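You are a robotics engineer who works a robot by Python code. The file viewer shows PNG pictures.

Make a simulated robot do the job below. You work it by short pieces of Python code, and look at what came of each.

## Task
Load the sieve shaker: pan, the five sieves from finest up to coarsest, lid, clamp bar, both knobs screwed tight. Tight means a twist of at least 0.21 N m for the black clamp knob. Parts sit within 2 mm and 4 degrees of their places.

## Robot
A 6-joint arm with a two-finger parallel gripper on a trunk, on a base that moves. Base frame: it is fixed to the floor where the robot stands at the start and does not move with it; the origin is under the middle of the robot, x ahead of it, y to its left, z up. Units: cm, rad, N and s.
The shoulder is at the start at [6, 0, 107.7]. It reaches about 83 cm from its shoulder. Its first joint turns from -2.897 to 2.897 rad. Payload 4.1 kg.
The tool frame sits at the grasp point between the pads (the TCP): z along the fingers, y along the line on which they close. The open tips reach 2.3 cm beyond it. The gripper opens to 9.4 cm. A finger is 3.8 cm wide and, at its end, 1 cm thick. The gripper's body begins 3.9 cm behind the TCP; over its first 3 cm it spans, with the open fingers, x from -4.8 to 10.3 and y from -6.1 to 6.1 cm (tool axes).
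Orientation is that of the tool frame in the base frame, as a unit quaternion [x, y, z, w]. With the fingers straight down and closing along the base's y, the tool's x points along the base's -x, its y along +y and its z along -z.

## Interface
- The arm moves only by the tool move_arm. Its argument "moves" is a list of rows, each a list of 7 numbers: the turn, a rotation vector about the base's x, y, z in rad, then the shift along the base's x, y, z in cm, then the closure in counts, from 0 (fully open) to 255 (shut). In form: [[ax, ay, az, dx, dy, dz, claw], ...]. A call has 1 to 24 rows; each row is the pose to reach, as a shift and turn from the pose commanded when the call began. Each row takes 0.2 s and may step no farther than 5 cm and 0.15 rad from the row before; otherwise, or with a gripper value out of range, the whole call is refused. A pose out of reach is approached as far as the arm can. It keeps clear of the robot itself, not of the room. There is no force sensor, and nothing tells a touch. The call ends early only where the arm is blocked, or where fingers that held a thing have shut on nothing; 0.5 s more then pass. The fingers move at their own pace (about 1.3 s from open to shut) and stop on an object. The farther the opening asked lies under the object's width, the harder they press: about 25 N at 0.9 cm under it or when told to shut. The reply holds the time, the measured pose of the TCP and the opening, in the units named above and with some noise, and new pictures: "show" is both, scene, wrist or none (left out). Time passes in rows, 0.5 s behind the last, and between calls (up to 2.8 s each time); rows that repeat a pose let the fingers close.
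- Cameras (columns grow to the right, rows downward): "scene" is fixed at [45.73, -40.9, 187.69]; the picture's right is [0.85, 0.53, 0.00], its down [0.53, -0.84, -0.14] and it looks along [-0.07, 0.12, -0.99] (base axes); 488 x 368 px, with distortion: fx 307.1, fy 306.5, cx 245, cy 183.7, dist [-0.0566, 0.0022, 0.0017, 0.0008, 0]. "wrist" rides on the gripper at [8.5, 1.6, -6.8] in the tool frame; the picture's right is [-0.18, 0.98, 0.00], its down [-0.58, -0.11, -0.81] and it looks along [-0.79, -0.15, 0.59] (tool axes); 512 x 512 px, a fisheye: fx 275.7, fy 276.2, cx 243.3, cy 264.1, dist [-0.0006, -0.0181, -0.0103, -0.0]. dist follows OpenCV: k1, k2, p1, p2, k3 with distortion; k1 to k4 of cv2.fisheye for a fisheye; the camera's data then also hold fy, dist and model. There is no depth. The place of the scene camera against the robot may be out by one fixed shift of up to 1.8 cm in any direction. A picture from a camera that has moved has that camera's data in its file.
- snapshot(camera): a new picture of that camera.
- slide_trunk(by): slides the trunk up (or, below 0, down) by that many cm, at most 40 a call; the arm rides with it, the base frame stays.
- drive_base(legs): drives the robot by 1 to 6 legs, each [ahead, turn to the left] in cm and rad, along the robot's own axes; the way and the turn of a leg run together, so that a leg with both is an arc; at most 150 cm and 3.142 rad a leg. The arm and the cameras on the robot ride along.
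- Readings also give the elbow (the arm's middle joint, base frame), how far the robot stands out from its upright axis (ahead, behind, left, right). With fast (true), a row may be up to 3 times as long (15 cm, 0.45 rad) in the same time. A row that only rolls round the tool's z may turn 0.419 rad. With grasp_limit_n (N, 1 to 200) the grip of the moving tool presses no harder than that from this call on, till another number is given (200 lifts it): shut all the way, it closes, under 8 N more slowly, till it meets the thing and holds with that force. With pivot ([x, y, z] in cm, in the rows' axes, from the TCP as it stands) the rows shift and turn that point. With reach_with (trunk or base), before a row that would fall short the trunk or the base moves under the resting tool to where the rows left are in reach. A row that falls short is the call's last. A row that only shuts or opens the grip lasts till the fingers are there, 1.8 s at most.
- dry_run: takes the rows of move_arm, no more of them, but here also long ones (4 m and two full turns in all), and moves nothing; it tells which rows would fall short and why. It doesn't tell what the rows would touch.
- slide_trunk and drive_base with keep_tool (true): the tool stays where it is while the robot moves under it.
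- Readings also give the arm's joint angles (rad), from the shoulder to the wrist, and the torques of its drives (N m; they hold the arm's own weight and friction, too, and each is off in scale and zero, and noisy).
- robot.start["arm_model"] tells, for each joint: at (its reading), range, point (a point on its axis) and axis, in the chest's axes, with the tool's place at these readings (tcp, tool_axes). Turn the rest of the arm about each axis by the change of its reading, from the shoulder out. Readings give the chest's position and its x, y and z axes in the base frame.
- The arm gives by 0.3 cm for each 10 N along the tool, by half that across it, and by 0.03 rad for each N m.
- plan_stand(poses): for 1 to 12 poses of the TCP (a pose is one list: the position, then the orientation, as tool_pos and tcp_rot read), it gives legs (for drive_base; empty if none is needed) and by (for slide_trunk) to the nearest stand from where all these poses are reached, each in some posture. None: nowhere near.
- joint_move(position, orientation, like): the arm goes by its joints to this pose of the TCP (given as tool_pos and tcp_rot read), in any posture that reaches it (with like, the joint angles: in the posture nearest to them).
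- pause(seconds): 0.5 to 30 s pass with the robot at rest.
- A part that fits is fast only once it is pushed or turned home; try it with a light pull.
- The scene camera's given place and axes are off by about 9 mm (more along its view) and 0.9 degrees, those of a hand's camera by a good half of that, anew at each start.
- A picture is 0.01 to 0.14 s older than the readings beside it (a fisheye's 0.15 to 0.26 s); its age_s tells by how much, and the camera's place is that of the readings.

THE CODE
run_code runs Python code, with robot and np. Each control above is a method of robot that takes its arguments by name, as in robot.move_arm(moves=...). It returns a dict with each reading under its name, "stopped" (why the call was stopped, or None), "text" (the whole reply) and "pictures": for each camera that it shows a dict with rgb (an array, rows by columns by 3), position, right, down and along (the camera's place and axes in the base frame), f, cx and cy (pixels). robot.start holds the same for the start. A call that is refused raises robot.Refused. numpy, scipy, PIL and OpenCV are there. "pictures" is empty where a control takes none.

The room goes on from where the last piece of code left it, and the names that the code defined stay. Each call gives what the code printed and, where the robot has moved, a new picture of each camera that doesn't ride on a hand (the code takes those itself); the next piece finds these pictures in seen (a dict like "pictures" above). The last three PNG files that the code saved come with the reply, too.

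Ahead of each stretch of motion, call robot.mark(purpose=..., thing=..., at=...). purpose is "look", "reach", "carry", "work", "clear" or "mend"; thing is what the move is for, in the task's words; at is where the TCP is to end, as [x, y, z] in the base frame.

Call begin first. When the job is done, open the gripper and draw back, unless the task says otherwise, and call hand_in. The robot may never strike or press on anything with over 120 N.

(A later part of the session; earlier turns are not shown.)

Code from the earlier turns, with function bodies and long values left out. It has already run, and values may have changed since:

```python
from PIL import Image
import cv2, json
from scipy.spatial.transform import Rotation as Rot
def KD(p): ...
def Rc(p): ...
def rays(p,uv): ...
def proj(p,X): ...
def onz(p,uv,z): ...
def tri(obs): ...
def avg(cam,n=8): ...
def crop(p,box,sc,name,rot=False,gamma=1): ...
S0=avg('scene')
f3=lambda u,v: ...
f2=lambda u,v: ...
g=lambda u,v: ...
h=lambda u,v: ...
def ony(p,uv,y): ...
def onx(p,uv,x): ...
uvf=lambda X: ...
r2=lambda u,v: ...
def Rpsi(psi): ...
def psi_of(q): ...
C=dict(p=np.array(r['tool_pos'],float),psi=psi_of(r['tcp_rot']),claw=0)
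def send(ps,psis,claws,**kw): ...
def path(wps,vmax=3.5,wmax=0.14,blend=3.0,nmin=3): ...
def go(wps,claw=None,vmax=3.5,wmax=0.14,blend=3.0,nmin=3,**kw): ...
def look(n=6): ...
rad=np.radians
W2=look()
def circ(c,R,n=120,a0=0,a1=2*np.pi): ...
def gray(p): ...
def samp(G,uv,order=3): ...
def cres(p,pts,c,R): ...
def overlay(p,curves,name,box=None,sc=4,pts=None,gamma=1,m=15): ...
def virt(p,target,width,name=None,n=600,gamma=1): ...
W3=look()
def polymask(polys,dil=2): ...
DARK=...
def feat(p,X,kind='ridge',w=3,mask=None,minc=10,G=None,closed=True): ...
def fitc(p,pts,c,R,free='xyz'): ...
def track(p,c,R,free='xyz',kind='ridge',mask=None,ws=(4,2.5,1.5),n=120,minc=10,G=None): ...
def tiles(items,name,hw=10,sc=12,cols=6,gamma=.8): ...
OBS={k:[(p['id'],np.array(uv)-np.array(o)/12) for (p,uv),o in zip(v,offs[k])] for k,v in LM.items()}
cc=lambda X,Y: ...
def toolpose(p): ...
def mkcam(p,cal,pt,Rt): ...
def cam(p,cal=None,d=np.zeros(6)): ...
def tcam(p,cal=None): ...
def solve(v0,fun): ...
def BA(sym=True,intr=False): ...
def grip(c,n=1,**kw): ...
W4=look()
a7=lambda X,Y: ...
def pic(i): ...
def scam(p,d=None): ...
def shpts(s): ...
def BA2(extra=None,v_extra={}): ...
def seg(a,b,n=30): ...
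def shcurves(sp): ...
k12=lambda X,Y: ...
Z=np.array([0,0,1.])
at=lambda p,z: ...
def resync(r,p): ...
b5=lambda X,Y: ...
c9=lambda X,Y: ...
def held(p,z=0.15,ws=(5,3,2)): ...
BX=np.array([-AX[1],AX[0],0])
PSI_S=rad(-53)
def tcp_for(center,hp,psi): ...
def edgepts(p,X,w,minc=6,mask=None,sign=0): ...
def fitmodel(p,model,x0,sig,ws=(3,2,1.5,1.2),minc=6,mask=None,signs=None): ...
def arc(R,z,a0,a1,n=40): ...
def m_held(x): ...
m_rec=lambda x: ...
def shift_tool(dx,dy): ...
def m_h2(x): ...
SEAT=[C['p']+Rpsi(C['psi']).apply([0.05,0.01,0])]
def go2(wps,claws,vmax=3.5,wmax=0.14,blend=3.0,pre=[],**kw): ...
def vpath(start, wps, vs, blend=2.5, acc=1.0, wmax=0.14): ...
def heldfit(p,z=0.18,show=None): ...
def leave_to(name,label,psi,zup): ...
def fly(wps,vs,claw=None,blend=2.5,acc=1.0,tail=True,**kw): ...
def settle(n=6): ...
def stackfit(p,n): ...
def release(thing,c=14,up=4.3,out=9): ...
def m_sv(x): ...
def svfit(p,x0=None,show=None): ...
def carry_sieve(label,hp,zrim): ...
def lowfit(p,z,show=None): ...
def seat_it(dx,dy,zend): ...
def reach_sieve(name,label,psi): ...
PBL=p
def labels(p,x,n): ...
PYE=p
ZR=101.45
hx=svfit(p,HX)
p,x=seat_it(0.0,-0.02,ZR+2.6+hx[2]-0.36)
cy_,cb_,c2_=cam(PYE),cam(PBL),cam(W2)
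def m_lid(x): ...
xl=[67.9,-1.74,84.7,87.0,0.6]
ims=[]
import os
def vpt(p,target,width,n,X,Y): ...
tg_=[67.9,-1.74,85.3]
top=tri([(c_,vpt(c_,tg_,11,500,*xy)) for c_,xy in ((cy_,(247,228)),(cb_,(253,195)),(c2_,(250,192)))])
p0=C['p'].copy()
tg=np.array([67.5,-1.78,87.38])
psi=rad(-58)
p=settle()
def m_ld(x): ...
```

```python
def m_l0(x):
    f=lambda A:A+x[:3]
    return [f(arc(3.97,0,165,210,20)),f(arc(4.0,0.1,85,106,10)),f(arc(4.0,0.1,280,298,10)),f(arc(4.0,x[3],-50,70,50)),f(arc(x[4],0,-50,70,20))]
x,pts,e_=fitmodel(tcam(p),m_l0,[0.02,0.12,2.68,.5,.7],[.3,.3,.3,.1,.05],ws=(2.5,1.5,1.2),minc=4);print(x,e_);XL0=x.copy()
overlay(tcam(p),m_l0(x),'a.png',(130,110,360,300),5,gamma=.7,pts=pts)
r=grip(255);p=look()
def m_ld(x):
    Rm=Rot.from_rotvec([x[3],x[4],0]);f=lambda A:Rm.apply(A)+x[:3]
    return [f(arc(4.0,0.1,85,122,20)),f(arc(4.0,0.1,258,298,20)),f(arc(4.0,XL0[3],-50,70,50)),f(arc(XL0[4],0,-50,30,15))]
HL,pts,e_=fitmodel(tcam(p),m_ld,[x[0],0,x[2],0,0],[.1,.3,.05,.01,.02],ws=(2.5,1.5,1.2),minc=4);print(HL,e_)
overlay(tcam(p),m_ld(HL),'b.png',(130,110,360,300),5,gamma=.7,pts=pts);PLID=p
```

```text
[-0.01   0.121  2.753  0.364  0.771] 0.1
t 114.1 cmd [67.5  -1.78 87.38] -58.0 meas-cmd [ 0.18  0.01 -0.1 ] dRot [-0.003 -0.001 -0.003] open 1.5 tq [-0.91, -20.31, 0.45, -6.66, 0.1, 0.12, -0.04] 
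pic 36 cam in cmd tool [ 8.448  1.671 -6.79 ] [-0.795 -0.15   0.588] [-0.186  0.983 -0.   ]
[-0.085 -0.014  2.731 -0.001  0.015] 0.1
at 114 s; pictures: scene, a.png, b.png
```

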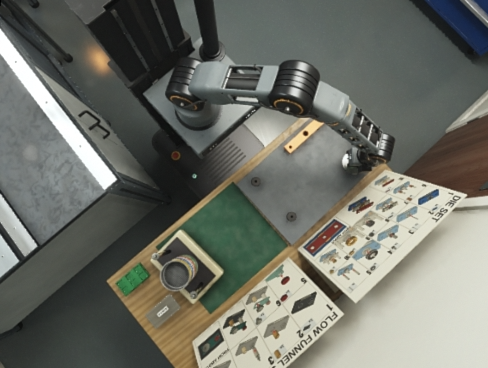

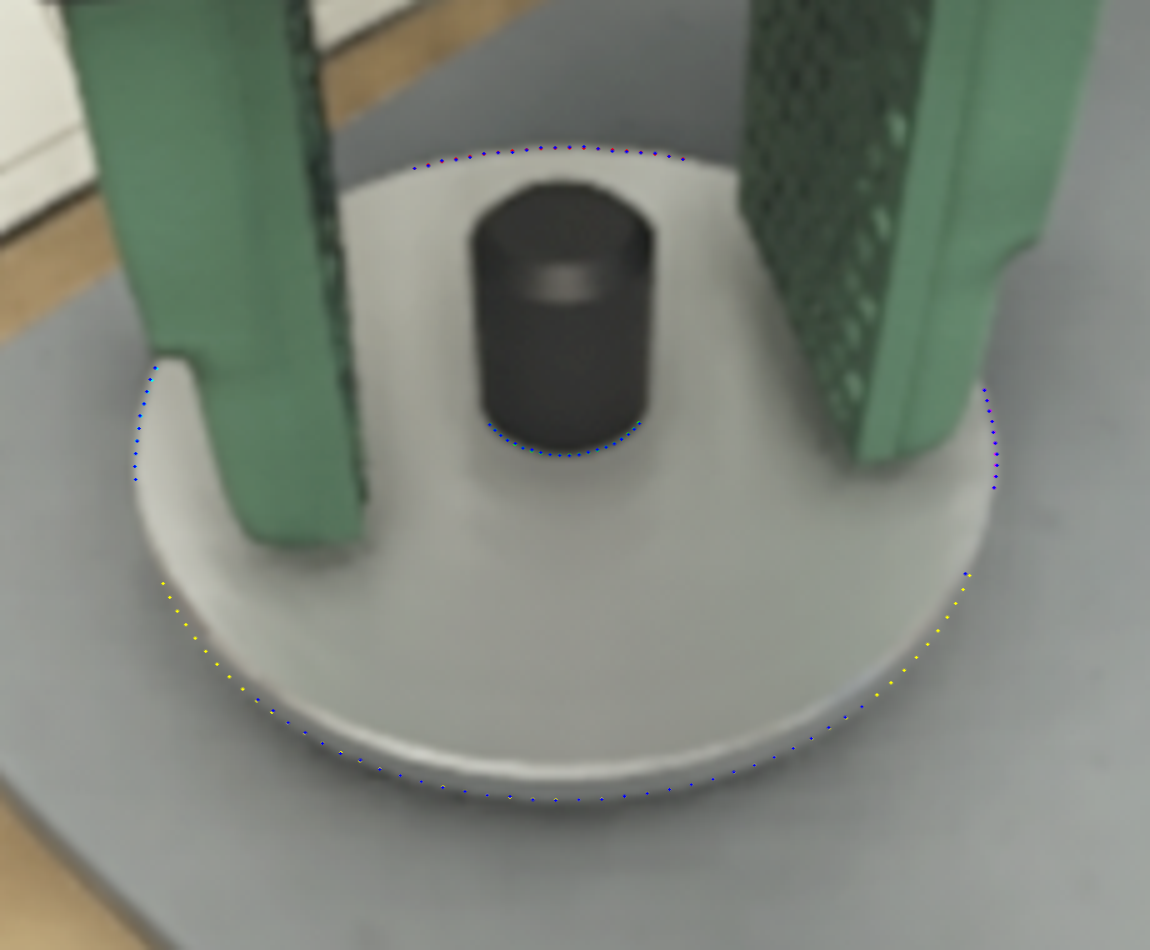

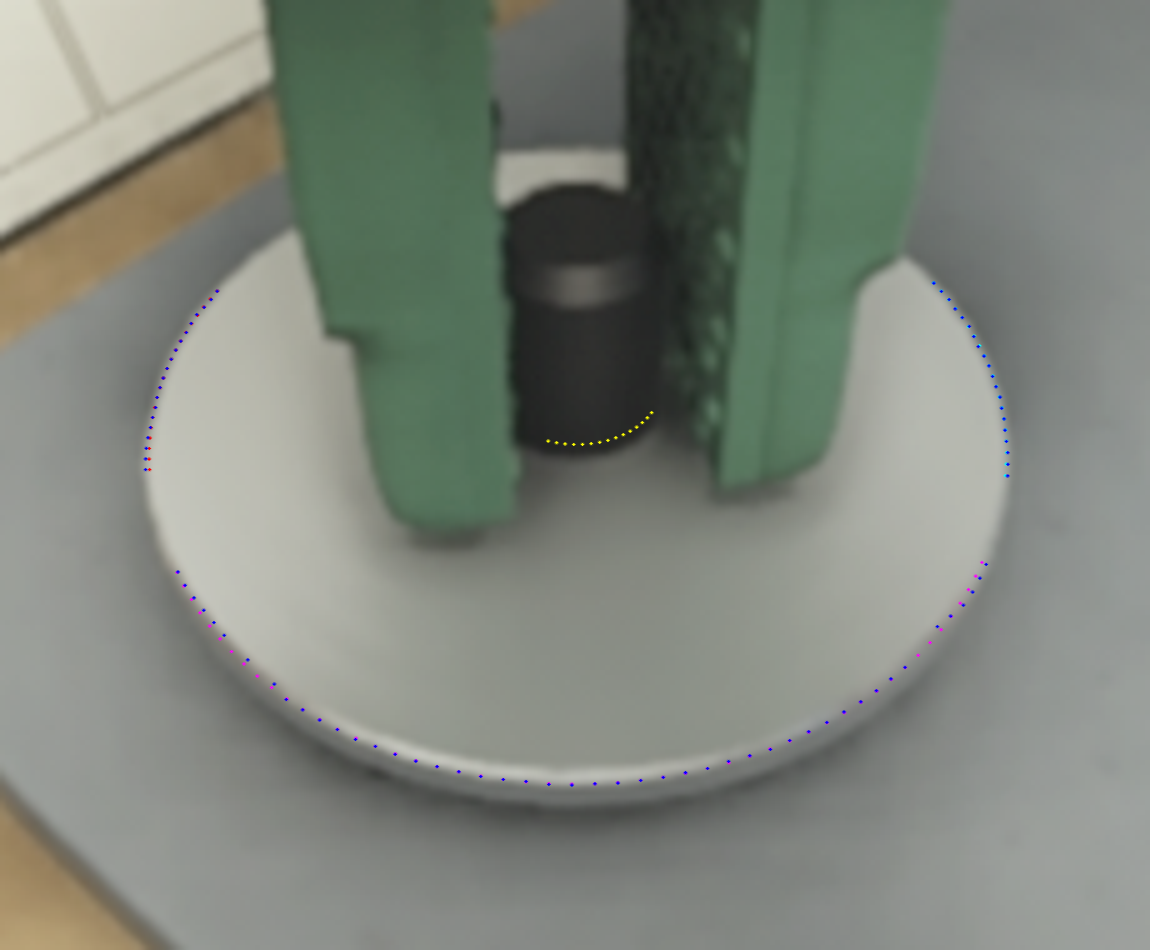

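```python
def m_ld(x):
    Rm=Rot.from_rotvec([x[3],x[4],0]);f=lambda A:Rm.apply(A)+x[:3]
    return [f(arc(4.0,0.1,85,122,20)),f(arc(4.0,0.1,258,298,20)),f(arc(4.0,XL0[3],-35,55,50)),f(arc(XL0[4],0,-40,30,15)),f(arc(3.97,0,180,198,12))]
HL,pts,e_=fitmodel(tcam(p),m_ld,[0.02,0,2.75,0,0],[.1,.3,.05,.01,.02],ws=(1.2,1.0),minc=4);print(HL,e_)
ZR=104.05;print(SEAT[-1])
t_=tcp_for(SEAT[-1],HL[:3],PSI_S);zc=ZR+0.38+HL[2]
robot.mark(purpose='carry',thing='lid',at=[float(x) for x in at(t_,zc)])
r=fly([(at(C['p'],93),C['psi']),(at(t_+12*BX,zc+2.8),PSI_S),(at(t_+2*BX,zc+2.4),PSI_S),(at(t_,zc+1.6),PSI_S)],[2.8,4.7,3.0,1.4],blend=[2.4,2.5,1.5],acc=1.0,tail=False)
p=settle();PH6=p
hl,pts,e_=fitmodel(tcam(p),m_ld,HL,[.1,.3,.1,.01,.03],ws=(1.5,1.0),minc=4);print(hl,e_)
lx=lowfit(p,C['p'][2]-ZR-.12,'a.png');overlay(tcam(p),m_ld(hl),'b.png',(0,0,512,512),2)
```

```text
[ 0.061  0.014  2.742 -0.001  0.002] 0.14
[ 37.595 -60.66  103.775]
t 119.1 cmd [ 37.62  -60.717 108.772] -53.0 meas-cmd [ 0.01  -0.163 -0.102] dRot [ 0.     0.    -0.002] open 1.5 tq [-0.68, -18.07, 0.5, -7.8, 0.02, 0.01, -0.04] 
t 119.6 meas-cmd [ 0.02  -0.143 -0.082] open 1.5 tq [-0.86, -17.78, 0.6, -7.83, 0.07, 0.14, -0.04]
pic 37 cam in cmd tool [ 8.413  1.393 -6.758] [-0.793 -0.15   0.59 ] [-0.186  0.983 -0.   ]
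[ 0.092  0.022  2.705 -0.003  0.01 ] 0.18
lower rim in tool [0.104 0.183 4.624] 0.13 [0.119 0.186 4.597] 0.21 142
at 120 s; pictures: scene, a.png, b.png
```

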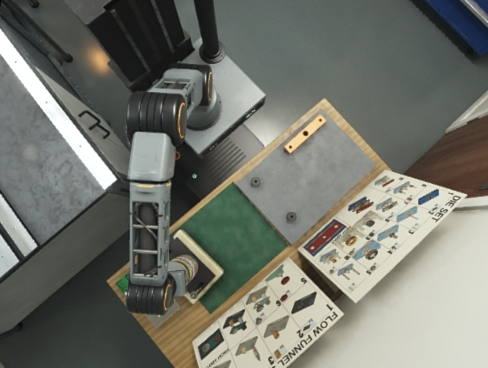

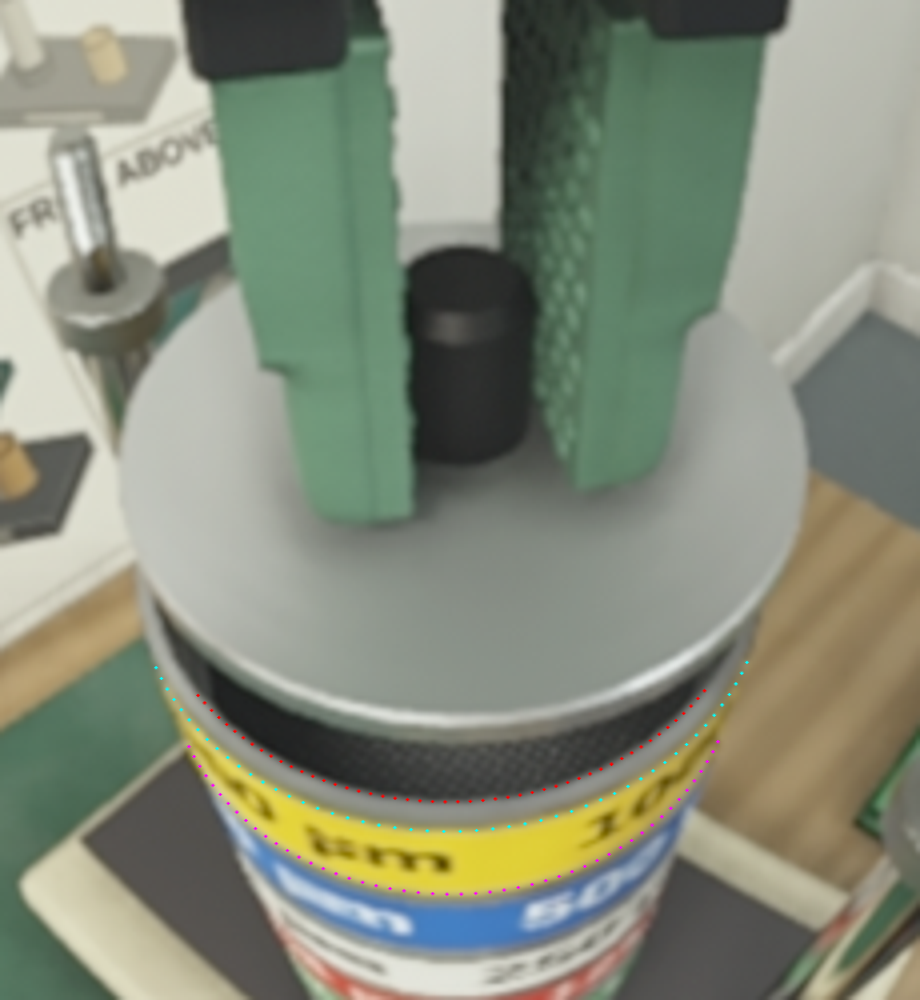

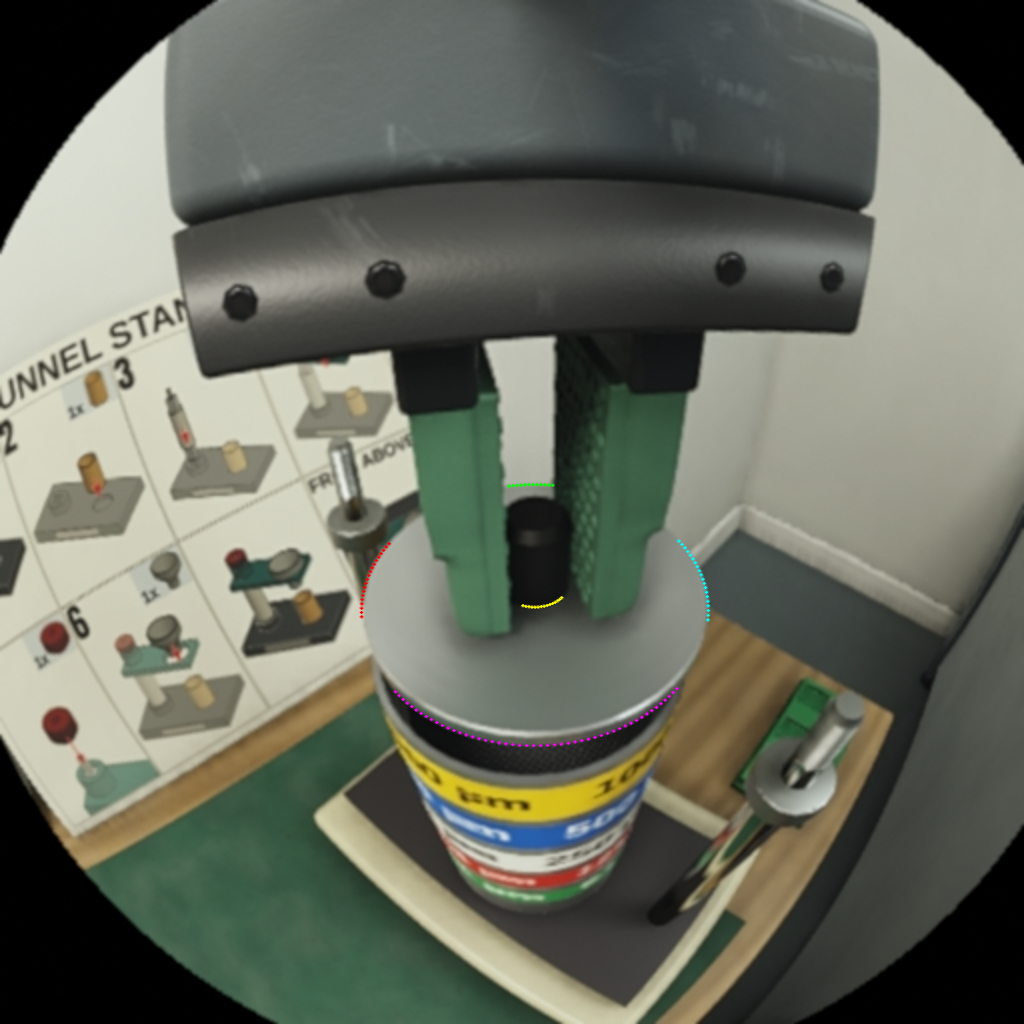

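```python
def stud_model(camc,up):
    # x = collar top centre; up = +1 in base frame, -1 in tool frame
    def m(x,Rcol=1.0,hc=0.6,Rs=0.3,hs=2.6):
        o=np.array(camc['position']);az=np.degrees(np.arctan2(o[1]-x[1],o[0]-x[0]));c=np.array(x[:3])
        e=np.array([-np.sin(rad(az)),np.cos(rad(az)),0])
        return [arc(Rcol,0,az+85,az+150,14)+c,arc(Rcol,0,az-150,az-85,14)+c,arc(Rcol,-up*hc,az-80,az+80,30)+c,arc(Rs,0,az-70,az+70,12)+c,
                seg(c+Rs*e+up*.5*Z,c+Rs*e+up*2.3*Z,12),seg(c-Rs*e+up*.5*Z,c-Rs*e+up*2.3*Z,12),arc(Rs-.08,up*hs,0,350,14)+c]
    return m
def multi(items,name,size=(500,600),gamma=.8):
    ims=[]
    for p_,cur,pts in items:
        a=np.vstack([proj(p_,c) for c in cur]);mid=(a.min(0)+a.max(0))/2;half=max(np.ptp(a[:,0])/size[0],np.ptp(a[:,1])/size[1])*0.62
        sc=1/(2*half);sg=-1 if p_['model']=='fisheye' else 1
        mx,my=np.meshgrid(mid[0]+sg*(np.arange(size[0])-size[0]/2)/sc,mid[1]+sg*(np.arange(size[1])-size[1]/2)/sc)
        im=cv2.remap(p_['rgb'],mx.astype(np.float32),my.astype(np.float32),cv2.INTER_CUBIC);im=(255*(im/255.)**gamma).astype(np.uint8)
        for U_,col in ((a,(255,0,0)),(pts,(0,255,255))):
            if U_ is None: continue
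            for u in U_: cv2.circle(im,tuple(np.round((sg*(u-mid)*sc+np.array(size)/2)*16).astype(int)),20,col,-1,cv2.LINE_AA,4)
        ims.append(im)
    Image.fromarray(np.hstack(ims)).save(name)
tc=tcam(PH6);ms=stud_model(tc,-1);it=[];ST=[]
for uv in (r2(793,779),r2(354,517)):
    x0=onz(tc,uv,4.15)[0]
    x,pts,e_=fitmodel(tc,lambda x:ms(x)[:6],x0,[.5,.5,.05],ws=(2,1.5,1.2));print(x0,x,e_);it.append((tc,ms(x),pts));ST.append(x)
print((ST[0]+ST[1])/2,np.linalg.norm(ST[0]-ST[1]))
multi(it,'a.png',(700,800))
```

```text
[ 5.723 -4.384  4.15 ] [ 5.637 -4.461  4.161] 0.31
[-5.126  4.845  4.15 ] [-5.092  4.735  4.116] 0.27
[0.273 0.137 4.139] 14.13039721901379
at 120 s; pictures: a.png
```

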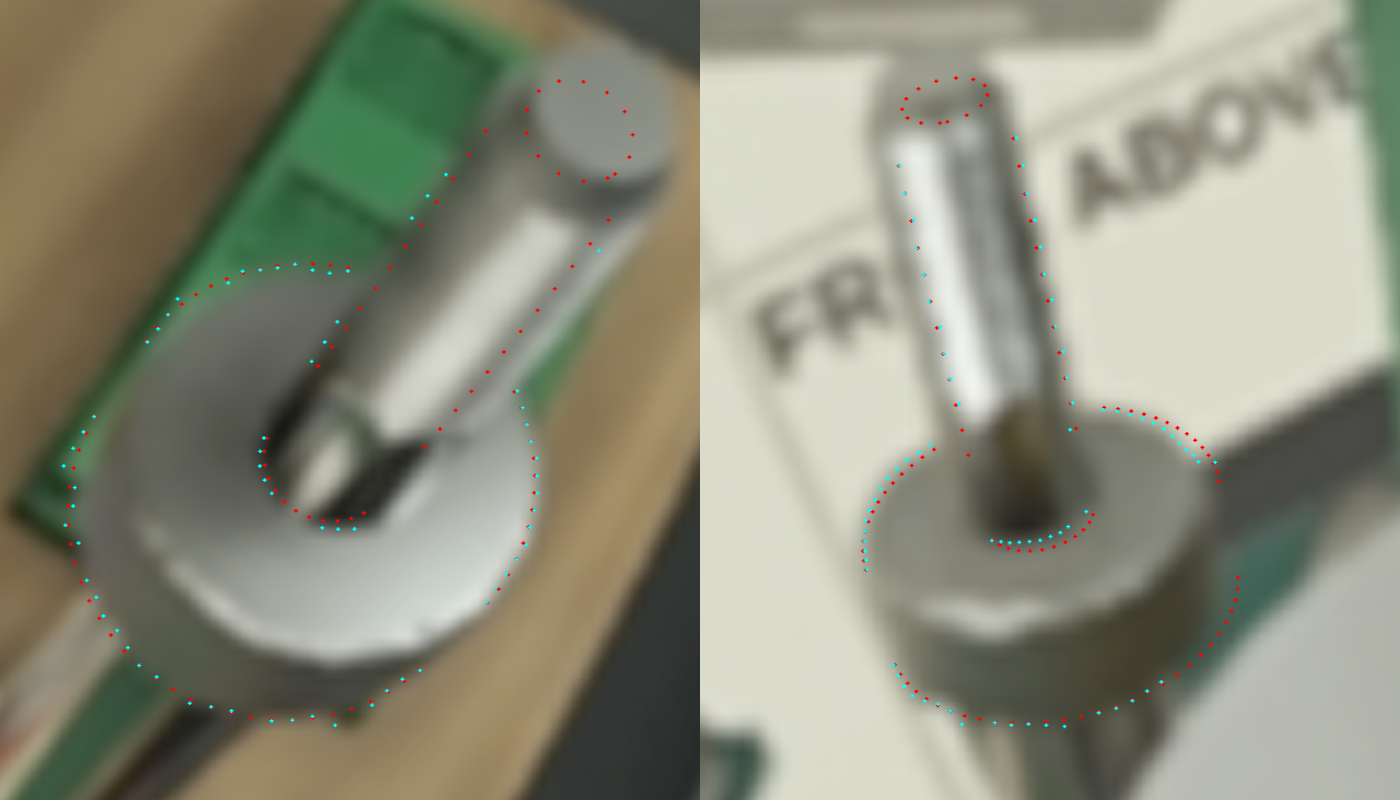

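```python
t_=shift_tool(0.07,0.15);z0=C['p'][2]
r=fly([(at(t_,z0-0.5),PSI_S),(at(t_,z0-1.5-0.38),PSI_S)],[0.4,0.35],blend=.2,acc=.3,tail=False)
p=settle();PS6=p
hl,pts,e_=fitmodel(tcam(p),m_ld,HL,[.1,.3,.1,.01,.03],ws=(1.5,1.0),minc=4);print(hl,e_)
labels(p,hl+[0,0,0.38-2.61,0,0],2)
overlay(tcam(p),m_ld(hl),'a.png',(60,50,380,340),4,gamma=.8)
```

```text
t 121.1 cmd [ 37.698 -60.571 106.892] -53.0 meas-cmd [ 0.122 -0.099  0.278] dRot [-0.003 -0.001 -0.002] open 1.5 tq [-0.66, -13.44, 0.51, -5.94, 0.08, 0.04, -0.05] 
t 121.6 meas-cmd [ 0.122 -0.099  0.278] open 1.5 tq [-0.7, -14.37, 0.41, -5.73, 0.04, 0.01, -0.07]
pic 38 cam in cmd tool [ 8.458  1.606 -7.108] [-0.793 -0.151  0.59 ] [-0.185  0.983  0.002]
[ 0.11   0.028  2.687 -0.003  0.005] 0.25
1 [-0.024 -0.102  2.584] 0.19
2 [-0.034 -0.11   5.653] 0.34
at 122 s; pictures: scene, a.png
```

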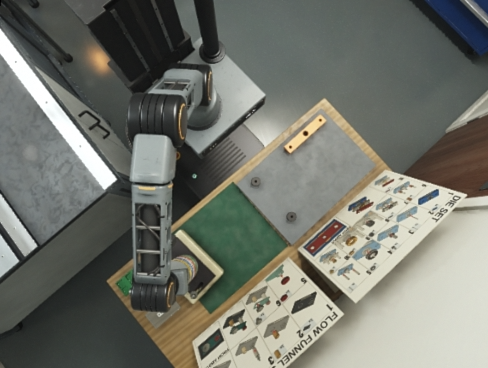

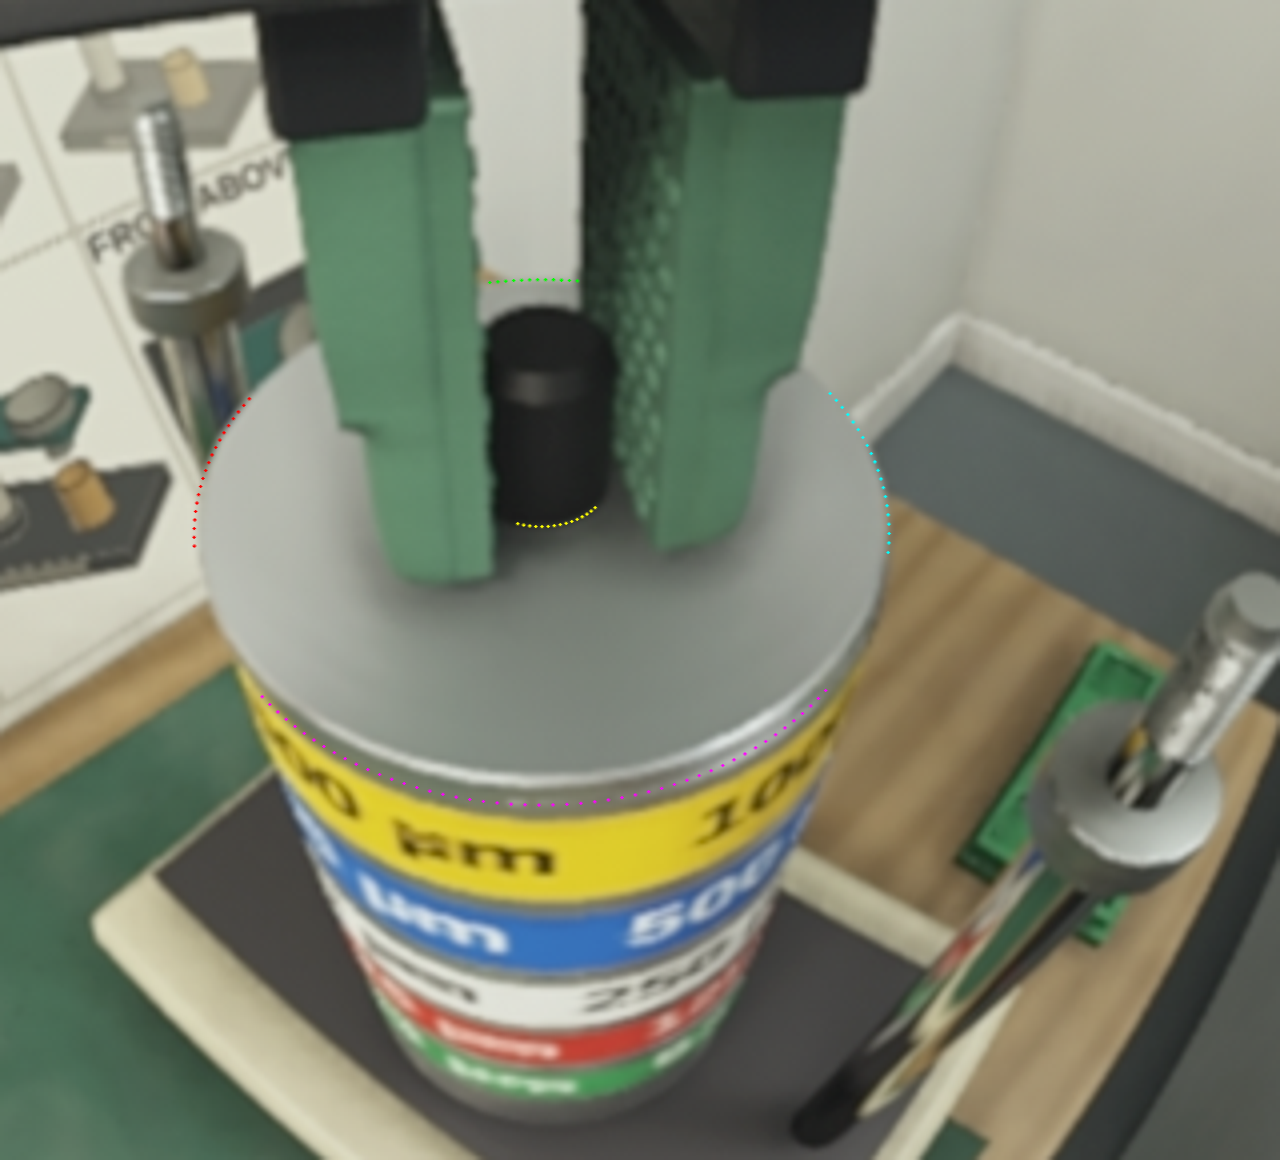

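```python
def ortho(p,c,width,n=500,gamma=.8,tool=True,rings=(),cross=True):
    s=(np.arange(n)+.5-n/2)/n*width
    ex,ey=(np.array([0,-1.,0]),np.array([1.,0,0])) if tool else (np.array([1.,0,0]),np.array([0,-1.,0]))
    X=np.array(c)+s[None,:,None]*ex+s[:,None,None]*ey
    uv=proj(p,X.reshape(-1,3)).reshape(n,n,2).astype(np.float32)
    im=cv2.remap(p['rgb'],uv[...,0],uv[...,1],cv2.INTER_CUBIC);im=(255*(im/255.)**gamma).astype(np.uint8)
    for R_ in rings:
        for a in np.linspace(0,2*np.pi,36,endpoint=False): cv2.circle(im,tuple(np.round((n/2-.5+R_/width*n*np.array([np.cos(a),np.sin(a)]))*16).astype(int)),18,(255,0,0),-1,cv2.LINE_AA,4)
    if cross: cv2.drawMarker(im,(n//2,n//2),(255,0,0),cv2.MARKER_CROSS,10,1)
    return im
PS6['rgb']=avg('wrist',20)['rgb']
tc=tcam(PS6)
u4=lambda X,Y:np.array([379-((X+.5)/4-.5),339-((Y+.5)/4-.5)])
s1=onz(tc,u4(1137,782),2.68)[0];s2=onz(tc,u4(184,264),2.68)[0];print(s1,s2,(s1+s2)/2,np.linalg.norm(s1-s2))
for hs in (2.6,2.7,2.8):
    t1=onz(tc,u4(1257,603),2.68-hs)[0];t2=onz(tc,u4(153,106),2.68-hs)[0];print(hs,t1,t2,(t1+t2)/2,np.linalg.norm(t1-t2))
Image.fromarray(np.hstack([ortho(tc,s1,3.2,700,rings=(1.0,.3)),ortho(tc,s2,3.2,700,rings=(1.0,.3))])).save('a.png')
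Image.fromarray(ortho(tc,[0.1,0.02,2.7],10,900,rings=(4.0,.78))).save('b.png')
```

```text
[ 5.606 -4.76   2.68 ] [-5.2    4.506  2.68 ] [ 0.203 -0.127  2.68 ] 14.233941679810433
2.6 [ 5.518 -4.858  0.08 ] [-5.283  4.509  0.08 ] [ 0.117 -0.174  0.08 ] 14.296708909775472
2.7 [ 5.572 -4.754 -0.02 ] [-5.058  4.463 -0.02 ] [ 0.257 -0.146 -0.02 ] 14.069054300985716
2.8 [ 5.625 -4.651 -0.12 ] [-4.832  4.417 -0.12 ] [ 0.397 -0.117 -0.12 ] 13.841399692195958
at 122 s; pictures: a.png, b.png
```

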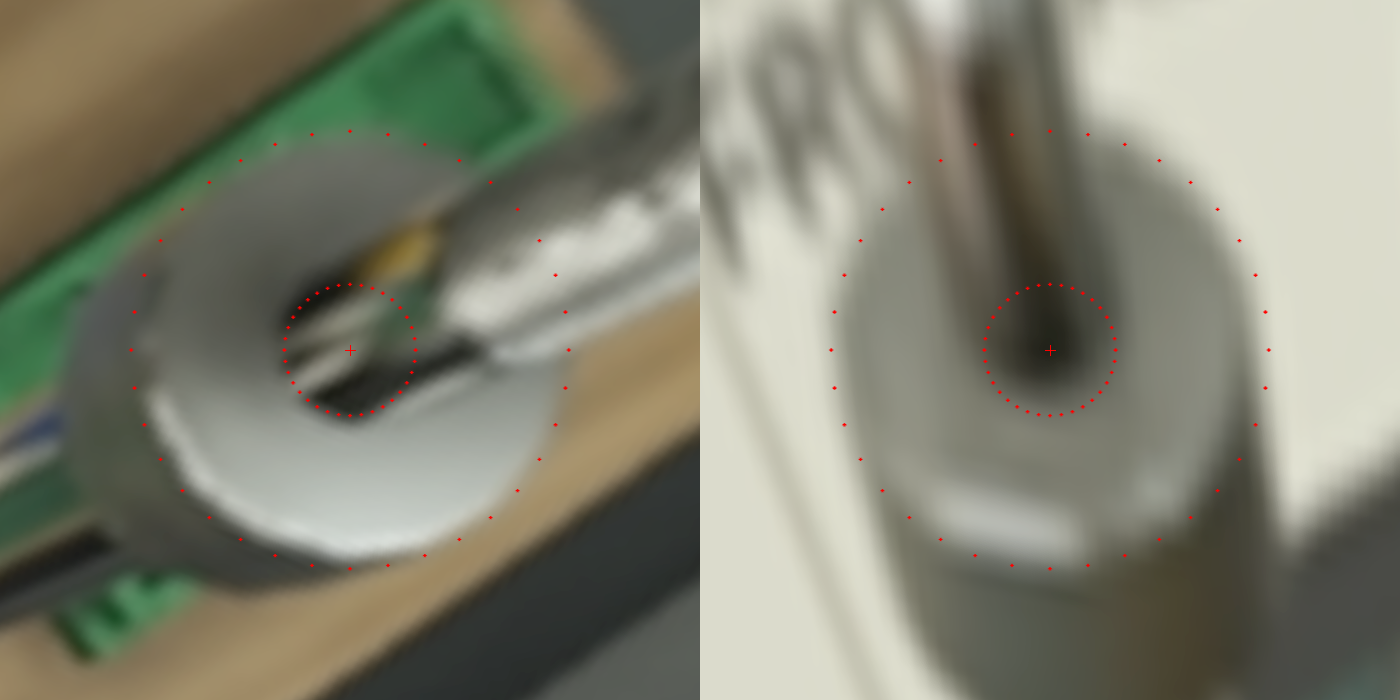

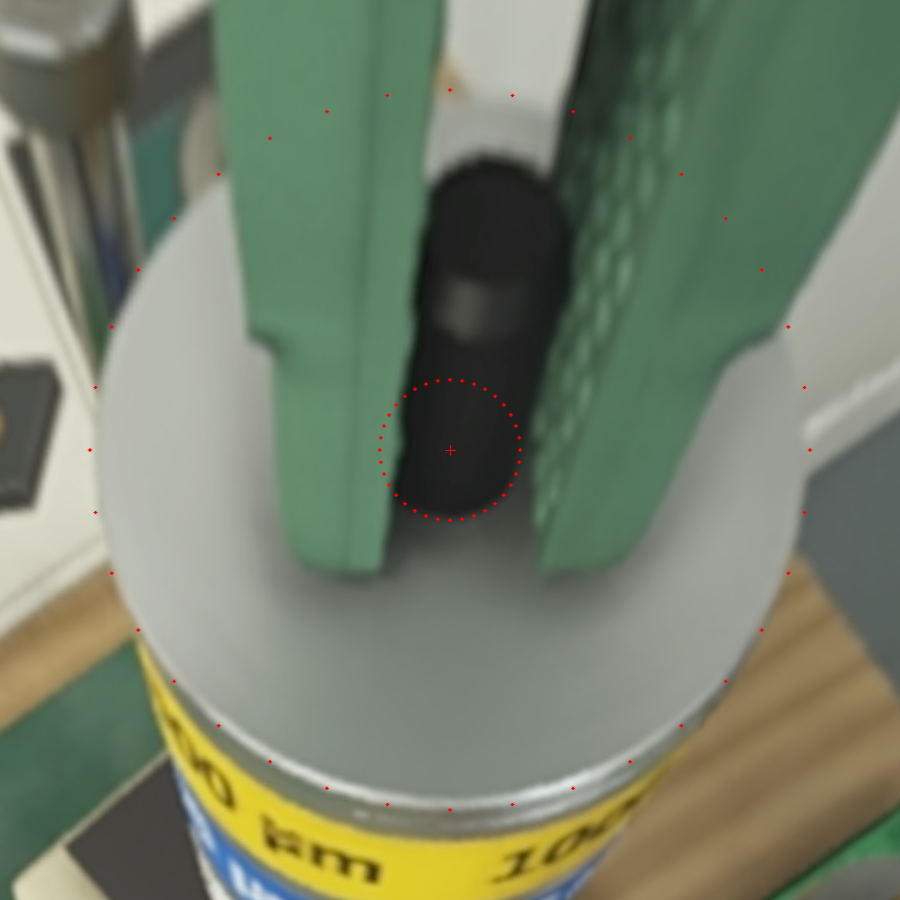

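```python
t_=shift_tool(0.03,-0.14)
r=fly([(t_+0.12*Z,PSI_S)],[0.3],acc=.3,tail=False)
p=settle(12);PS7=p;tc=tcam(p)
hl,pts,e_=fitmodel(tc,m_ld,HL,[.1,.3,.1,.01,.03],ws=(1.5,1.0),minc=4);print(hl,e_)
labels(p,hl+[0,0,0.38-2.61,0,0],2)
def oshift(pa,ca,pb,cb,width=2.0,n=120):
    A=cv2.cvtColor(ortho(pa,ca,width,n,cross=False),cv2.COLOR_RGB2GRAY);B=cv2.cvtColor(ortho(pb,cb,width*1.5,int(n*1.5),cross=False),cv2.COLOR_RGB2GRAY)
    m=cv2.matchTemplate(B,A,cv2.TM_CCOEFF_NORMED);j,i=np.unravel_index(m.argmax(),m.shape)
    return np.array(cb)+np.array([j-n/4,-(i-n/4),0])*width/n,m.max()
S1r=np.array([5.57,-4.76,2.68]);S2r=np.array([-5.26,4.53,2.68])
n1,q1=oshift(tcam(PS6),S1r,tc,S1r);n2,q2=oshift(tcam(PS6),S2r,tc,S2r);print(n1,q1,n2,q2,(n1+n2)/2)
cb_=cam(PBL)
for nme,c_ in (('blue',cb_),('W2',cam(W2)),('W4',cam(W4))): pass
print('bar hole1',tri([(cam(W2),OBS['bh1'][2][1]),(cb_,r2(964,653)),(scam(S0),g(443,376))]))
print('bar mid',tri([(cam(W2),r2(72,830)),(cb_,r2(836,962)),(scam(S0),g(565,267))]))
print(onz(scam(S0),[g(443,376),g(565,267),g(683,161)],85.65))
Image.fromarray(np.hstack([virt(cb_,[46.8,-7,85.3],10,n=600),virt(cam(W2),[46.8,-7,85.3],10,n=600)])).save('a.png')
```

```text
t 122.1 cmd [ 37.568 -60.631 107.012] -53.0 meas-cmd [ 0.232 -0.059  0.158] dRot [-0.003 -0.001 -0.002] open 1.5 tq [0.32, -15.81, 0.68, -6.42, -0.18, 0.05, -0.11] 
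t 122.6 meas-cmd [ 0.202 -0.079  0.158] open 1.5 tq [0.31, -14.86, 0.29, -6.2, -0.21, 0.08, -0.09]
pic 39 cam in cmd tool [ 8.444  1.658 -6.848] [-0.795 -0.148  0.589] [-0.184  0.983 -0.001]
[ 0.119  0.033  2.68  -0.003  0.007] 0.17
1 [-0.037 -0.095  2.603] 0.19
2 [-0.047 -0.101  5.691] 0.35
[ 5.57  -4.743  2.68 ] 0.9921755 [-5.26   4.547  2.68 ] 0.9927537 [ 0.155 -0.098  2.68 ]
bar hole1 (array([46.289, -8.71 , 85.7  ]), [array([ 0.5, -1.1]), array([1. , 1.3]), array([0. , 0.1])])
bar mid (array([48.346, -1.865, 85.737]), [array([1. , 0.4]), array([ 1.1, -1.8]), array([-0.3,  0.3])])
[[46.274 -8.675 85.65 ]
 [48.365 -1.681 85.65 ]
 [50.412  5.239 85.65 ]]
at 123 s; pictures: scene, a.png
```

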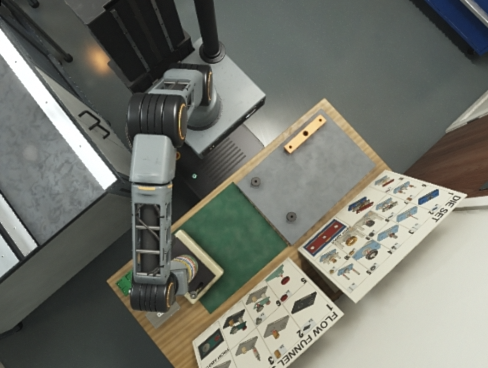

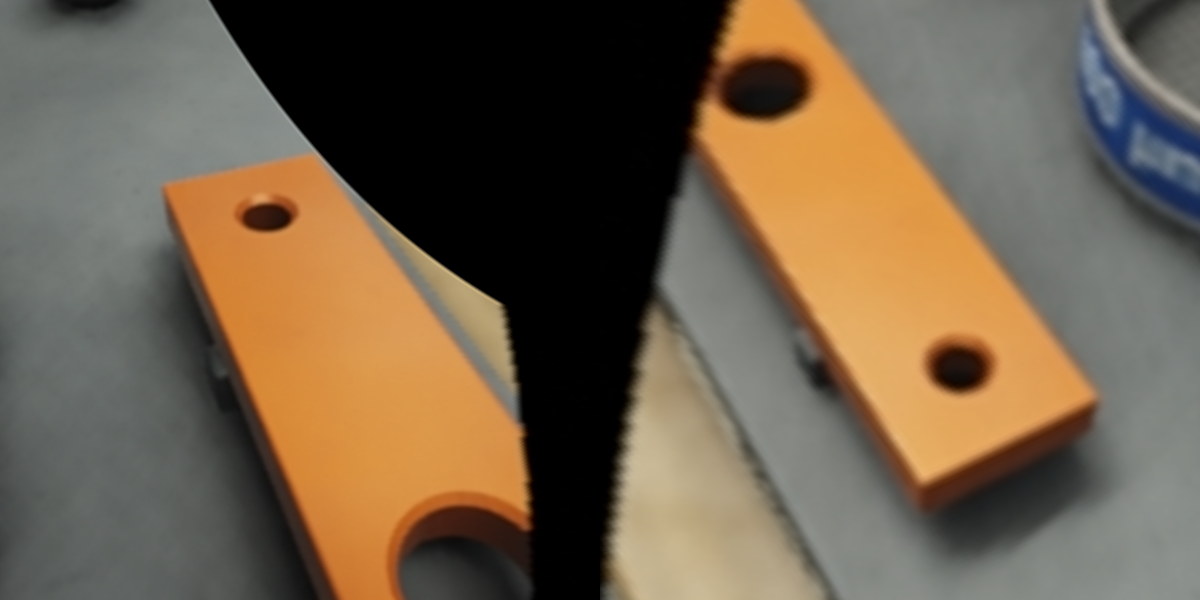

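```python
r=fly([(C['p']+0.2*Z,PSI_S)],[0.3],acc=.3,tail=False)
p=settle(12);PS7=p;tc=tcam(p)
hl,pts,e_=fitmodel(tc,m_ld,HL,[.1,.3,.1,.01,.03],ws=(1.5,1.0),minc=4);print(hl,e_)
labels(p,hl+[0,0,0.38-2.61,0,0],2)
n1,q1=oshift(tcam(PS6),S1r,tc,S1r);n2,q2=oshift(tcam(PS6),S2r,tc,S2r);print(n1,q1,n2,q2,(n1+n2)/2)
crop(p,(50,50,380,340),4,'a.png',True,.8)
```

```text
t 123.3 cmd [ 37.568 -60.631 107.212] -53.0 meas-cmd [ 0.032 -0.149 -0.032] dRot [-0.003 -0.001 -0.002] open 1.5 tq [-0.38, -16.98, 0.54, -7.46, -0.1, 0.16, -0.01] 
t 123.8 meas-cmd [ 0.022 -0.139 -0.032] open 1.5 tq [-0.64, -17.12, 0.34, -7.5, 0.03, 0.19, -0.04]
pic 40 cam in cmd tool [ 8.438  1.516 -6.838] [-0.794 -0.151  0.59 ] [-0.187  0.982  0.001]
[ 0.07   0.009  2.704 -0.009  0.009] 0.22
1 [0.008 0.107 2.57 ] 0.16
2 [-0.07  -0.003  5.302] 0.36
[ 5.57 -4.56  2.68] 0.966038 [-5.26  4.73  2.68] 0.98155975 [0.155 0.085 2.68 ]
at 124 s; pictures: scene, a.png
```

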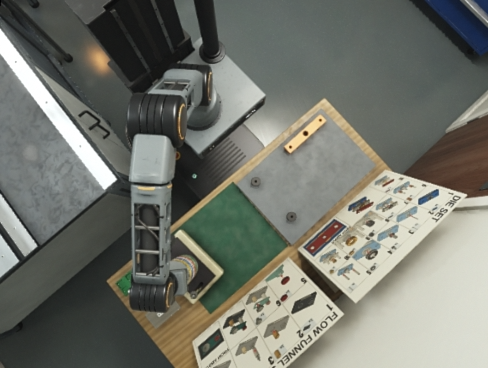

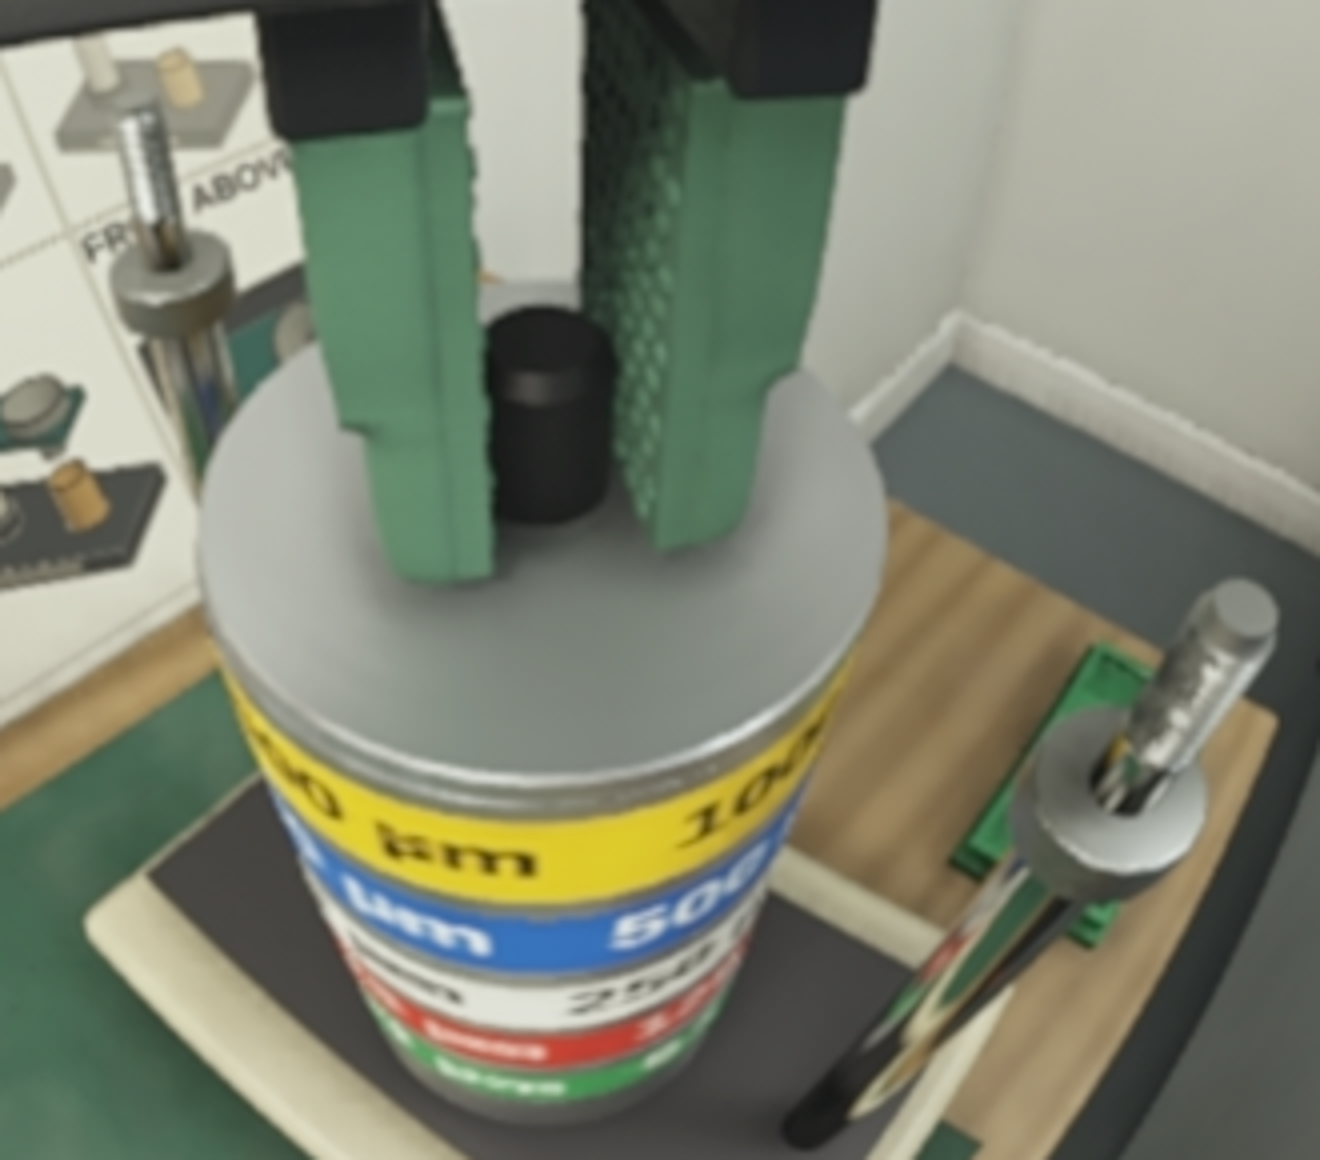

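```python
def zon(p,uv,xy):
    d=rays(p,uv)[0];o=np.array(p['position']);t=((np.array(xy[:2])-o[:2])@d[:2])/(d[:2]@d[:2]);return (o+t*d)[2]
c2_=cam(W2);tg_=[46.8,-7,85.3]
for a,b in (((322,487),(325,511)),((499,398),(492,430))):
    A=onz(c2_,vpt(c2_,tg_,10,600,*a),85.7)[0];print(A,zon(c2_,vpt(c2_,tg_,10,600,*b),A))
A=onz(cb_,vpt(cb_,tg_,10,600,163,187),85.7)[0];B=onz(cb_,vpt(cb_,tg_,10,600,315,155),85.7)[0];print(A,B,np.linalg.norm(A-B),zon(cb_,vpt(cb_,tg_,10,600,165,220),A))
c4_=cam(W4);A=onz(c4_,r2(839,911),85.7)[0];print(A,zon(c4_,r2(816,929),A))
c3_=cam(W3);A=onz(c3_,r2(753,961),85.7)[0];B=onz(c3_,r2(860,975),85.7)[0];print(A,B,np.linalg.norm(A-B))
def dry(poses):
    rows=[[0,0,float(a-C['psi']),*map(float,np.array(p)-C['p']),100] for p,a in poses];print(robot.dry_run(moves=rows)['text'])
dry([([38,-58,111],PSI_S),([48.35,-1.8,93],rad(-106.6)),([48.35,-1.8,87],rad(-106.6)),([38,-58,112],rad(-12.6)),([44.6,-62.3,113],rad(-12.6))])
Image.fromarray(np.hstack([virt(c4_,A,4,n=500),virt(c2_,A,6,n=500),virt(cb_,A,4,n=500)])).save('a.png')
```

```text
[44.359 -9.885 85.7  ] 84.9617628305437
[ 47.4   -10.742  85.7  ] 84.7580861681212
[ 47.227 -10.722  85.7  ] [44.223 -9.848 85.7  ] 3.128762596724225 84.92823341767438
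[ 47.294 -10.662  85.7  ] 84.78835214282212
[ 47.322 -10.737  85.7  ] [44.353 -9.868 85.7  ] 3.0934075198466395
every row is in reach
at 124 s; pictures: scene, a.png
```

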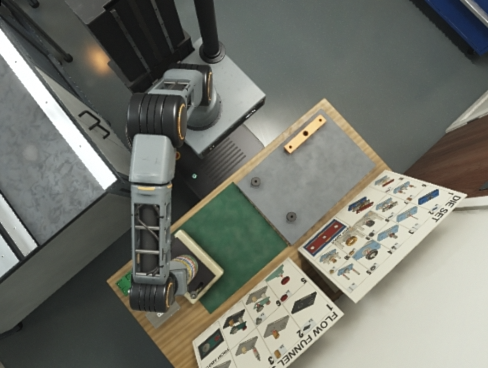

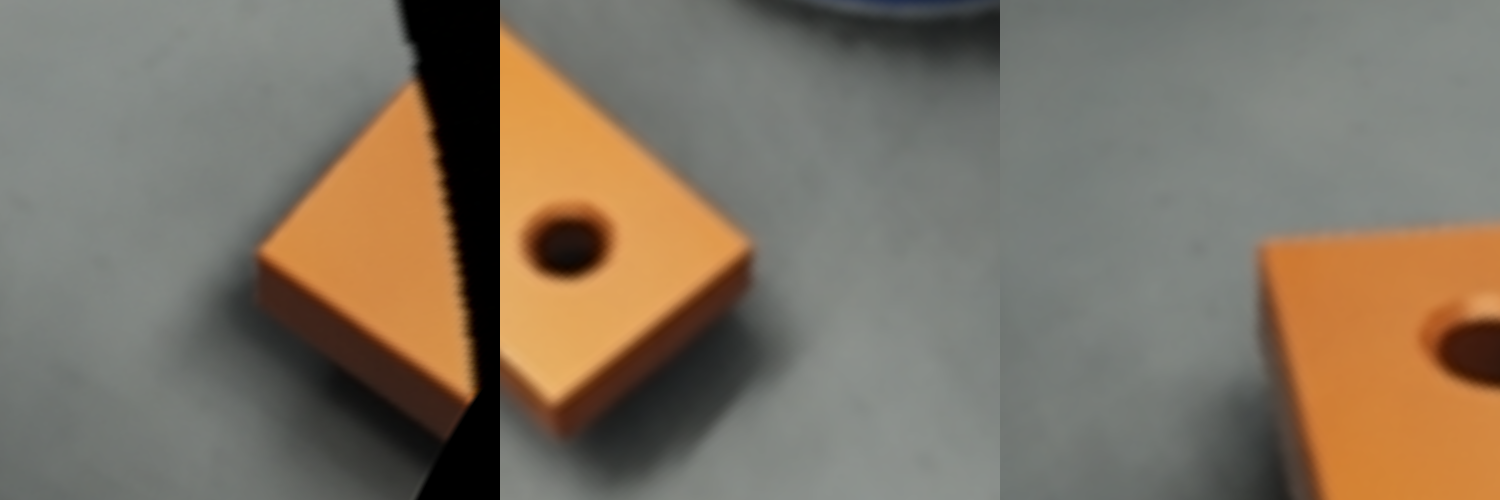

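```python
p0=shift_tool(0.0,0.05)
robot.mark(purpose='clear',thing='lid',at=[float(x) for x in p0+3.5*Z])
r=send([p0],[PSI_S],[255]) if False else None
q=vpath(np.r_[p0,PSI_S],[(p0+3.6*Z,PSI_S)],[2.0],acc=1.2)
r=send([p0,p0,p0]+list(q[:,:3]),[PSI_S]*(len(q)+3),[150]*(len(q)+3))
tg=np.array([48.33,-1.82,87.18]);psi=rad(-106.55)
robot.mark(purpose='reach',thing='clamp bar',at=tg.tolist())
p0=C['p'].copy()
r=fly([(p0+9*BX+.3*Z,PSI_S),(at(tg,93),psi),(tg,psi)],[3.8,4.9,2.0],claw=110,blend=[2,2.5],acc=1.1,tail=False)
p=settle()
def m_bar(x,full=True):
    Rm=Rot.from_rotvec([x[3],x[4],x[5]]);f=lambda A:Rm.apply(A)+x[:3];w_,L,hd,Rh,Rc_=x[6:11]
    return [f(seg([2.5,w_,0],[L-.2,w_,0])),f(seg([2.5,-w_,0],[L-.2,-w_,0])),f(seg([L,-w_+.2,0],[L,w_-.2,0],15)),f(seg([-L,-w_+.2,0],[-L,w_-.4,0],10)),f(seg([-L+.3,-w_,0],[-4.5,-w_,0],12)),
            f(arc(Rh,0,0,350,30)+[hd,0,0]),f(arc(Rh,0,0,340,12)+[-hd,0,0]),f(arc(Rc_,0,0,350,30))]
xb=np.array([0,0,1.4,0,0,0,1.56,8.9,7.2,.55,1.0])
overlay(tcam(p),m_bar(xb),'a.png',(100,0,400,350),3)
```

```text
t 126.2 cmd [ 37.608 -60.601 110.812] -53.0 meas-cmd [ 0.092  0.011 -0.032] dRot [-0.003 -0.001 -0.002] open 3.91 tq [-1.44, -17.3, 0.35, -7.76, 0.05, 0.25, -0.02] 
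t 130.9 cmd [48.33 -1.82 87.18] -106.6 meas-cmd [ 0.08 -0.04 -0.15] dRot [-0.002  0.003 -0.001] open 5.28 tq [-1.08, -13.87, 0.75, -4.28, 0.09, -0.03, 0.0] 
t 131.4 meas-cmd [ 0.05 -0.01 -0.15] open 5.28 tq [-0.62, -13.98, 0.62, -4.5, 0.04, 0.09, -0.06]
pic 41 cam in cmd tool [ 8.436  1.603 -6.8  ] [-0.795 -0.15   0.588] [-0.186  0.983  0.001]
at 131 s; pictures: scene, a.png
```

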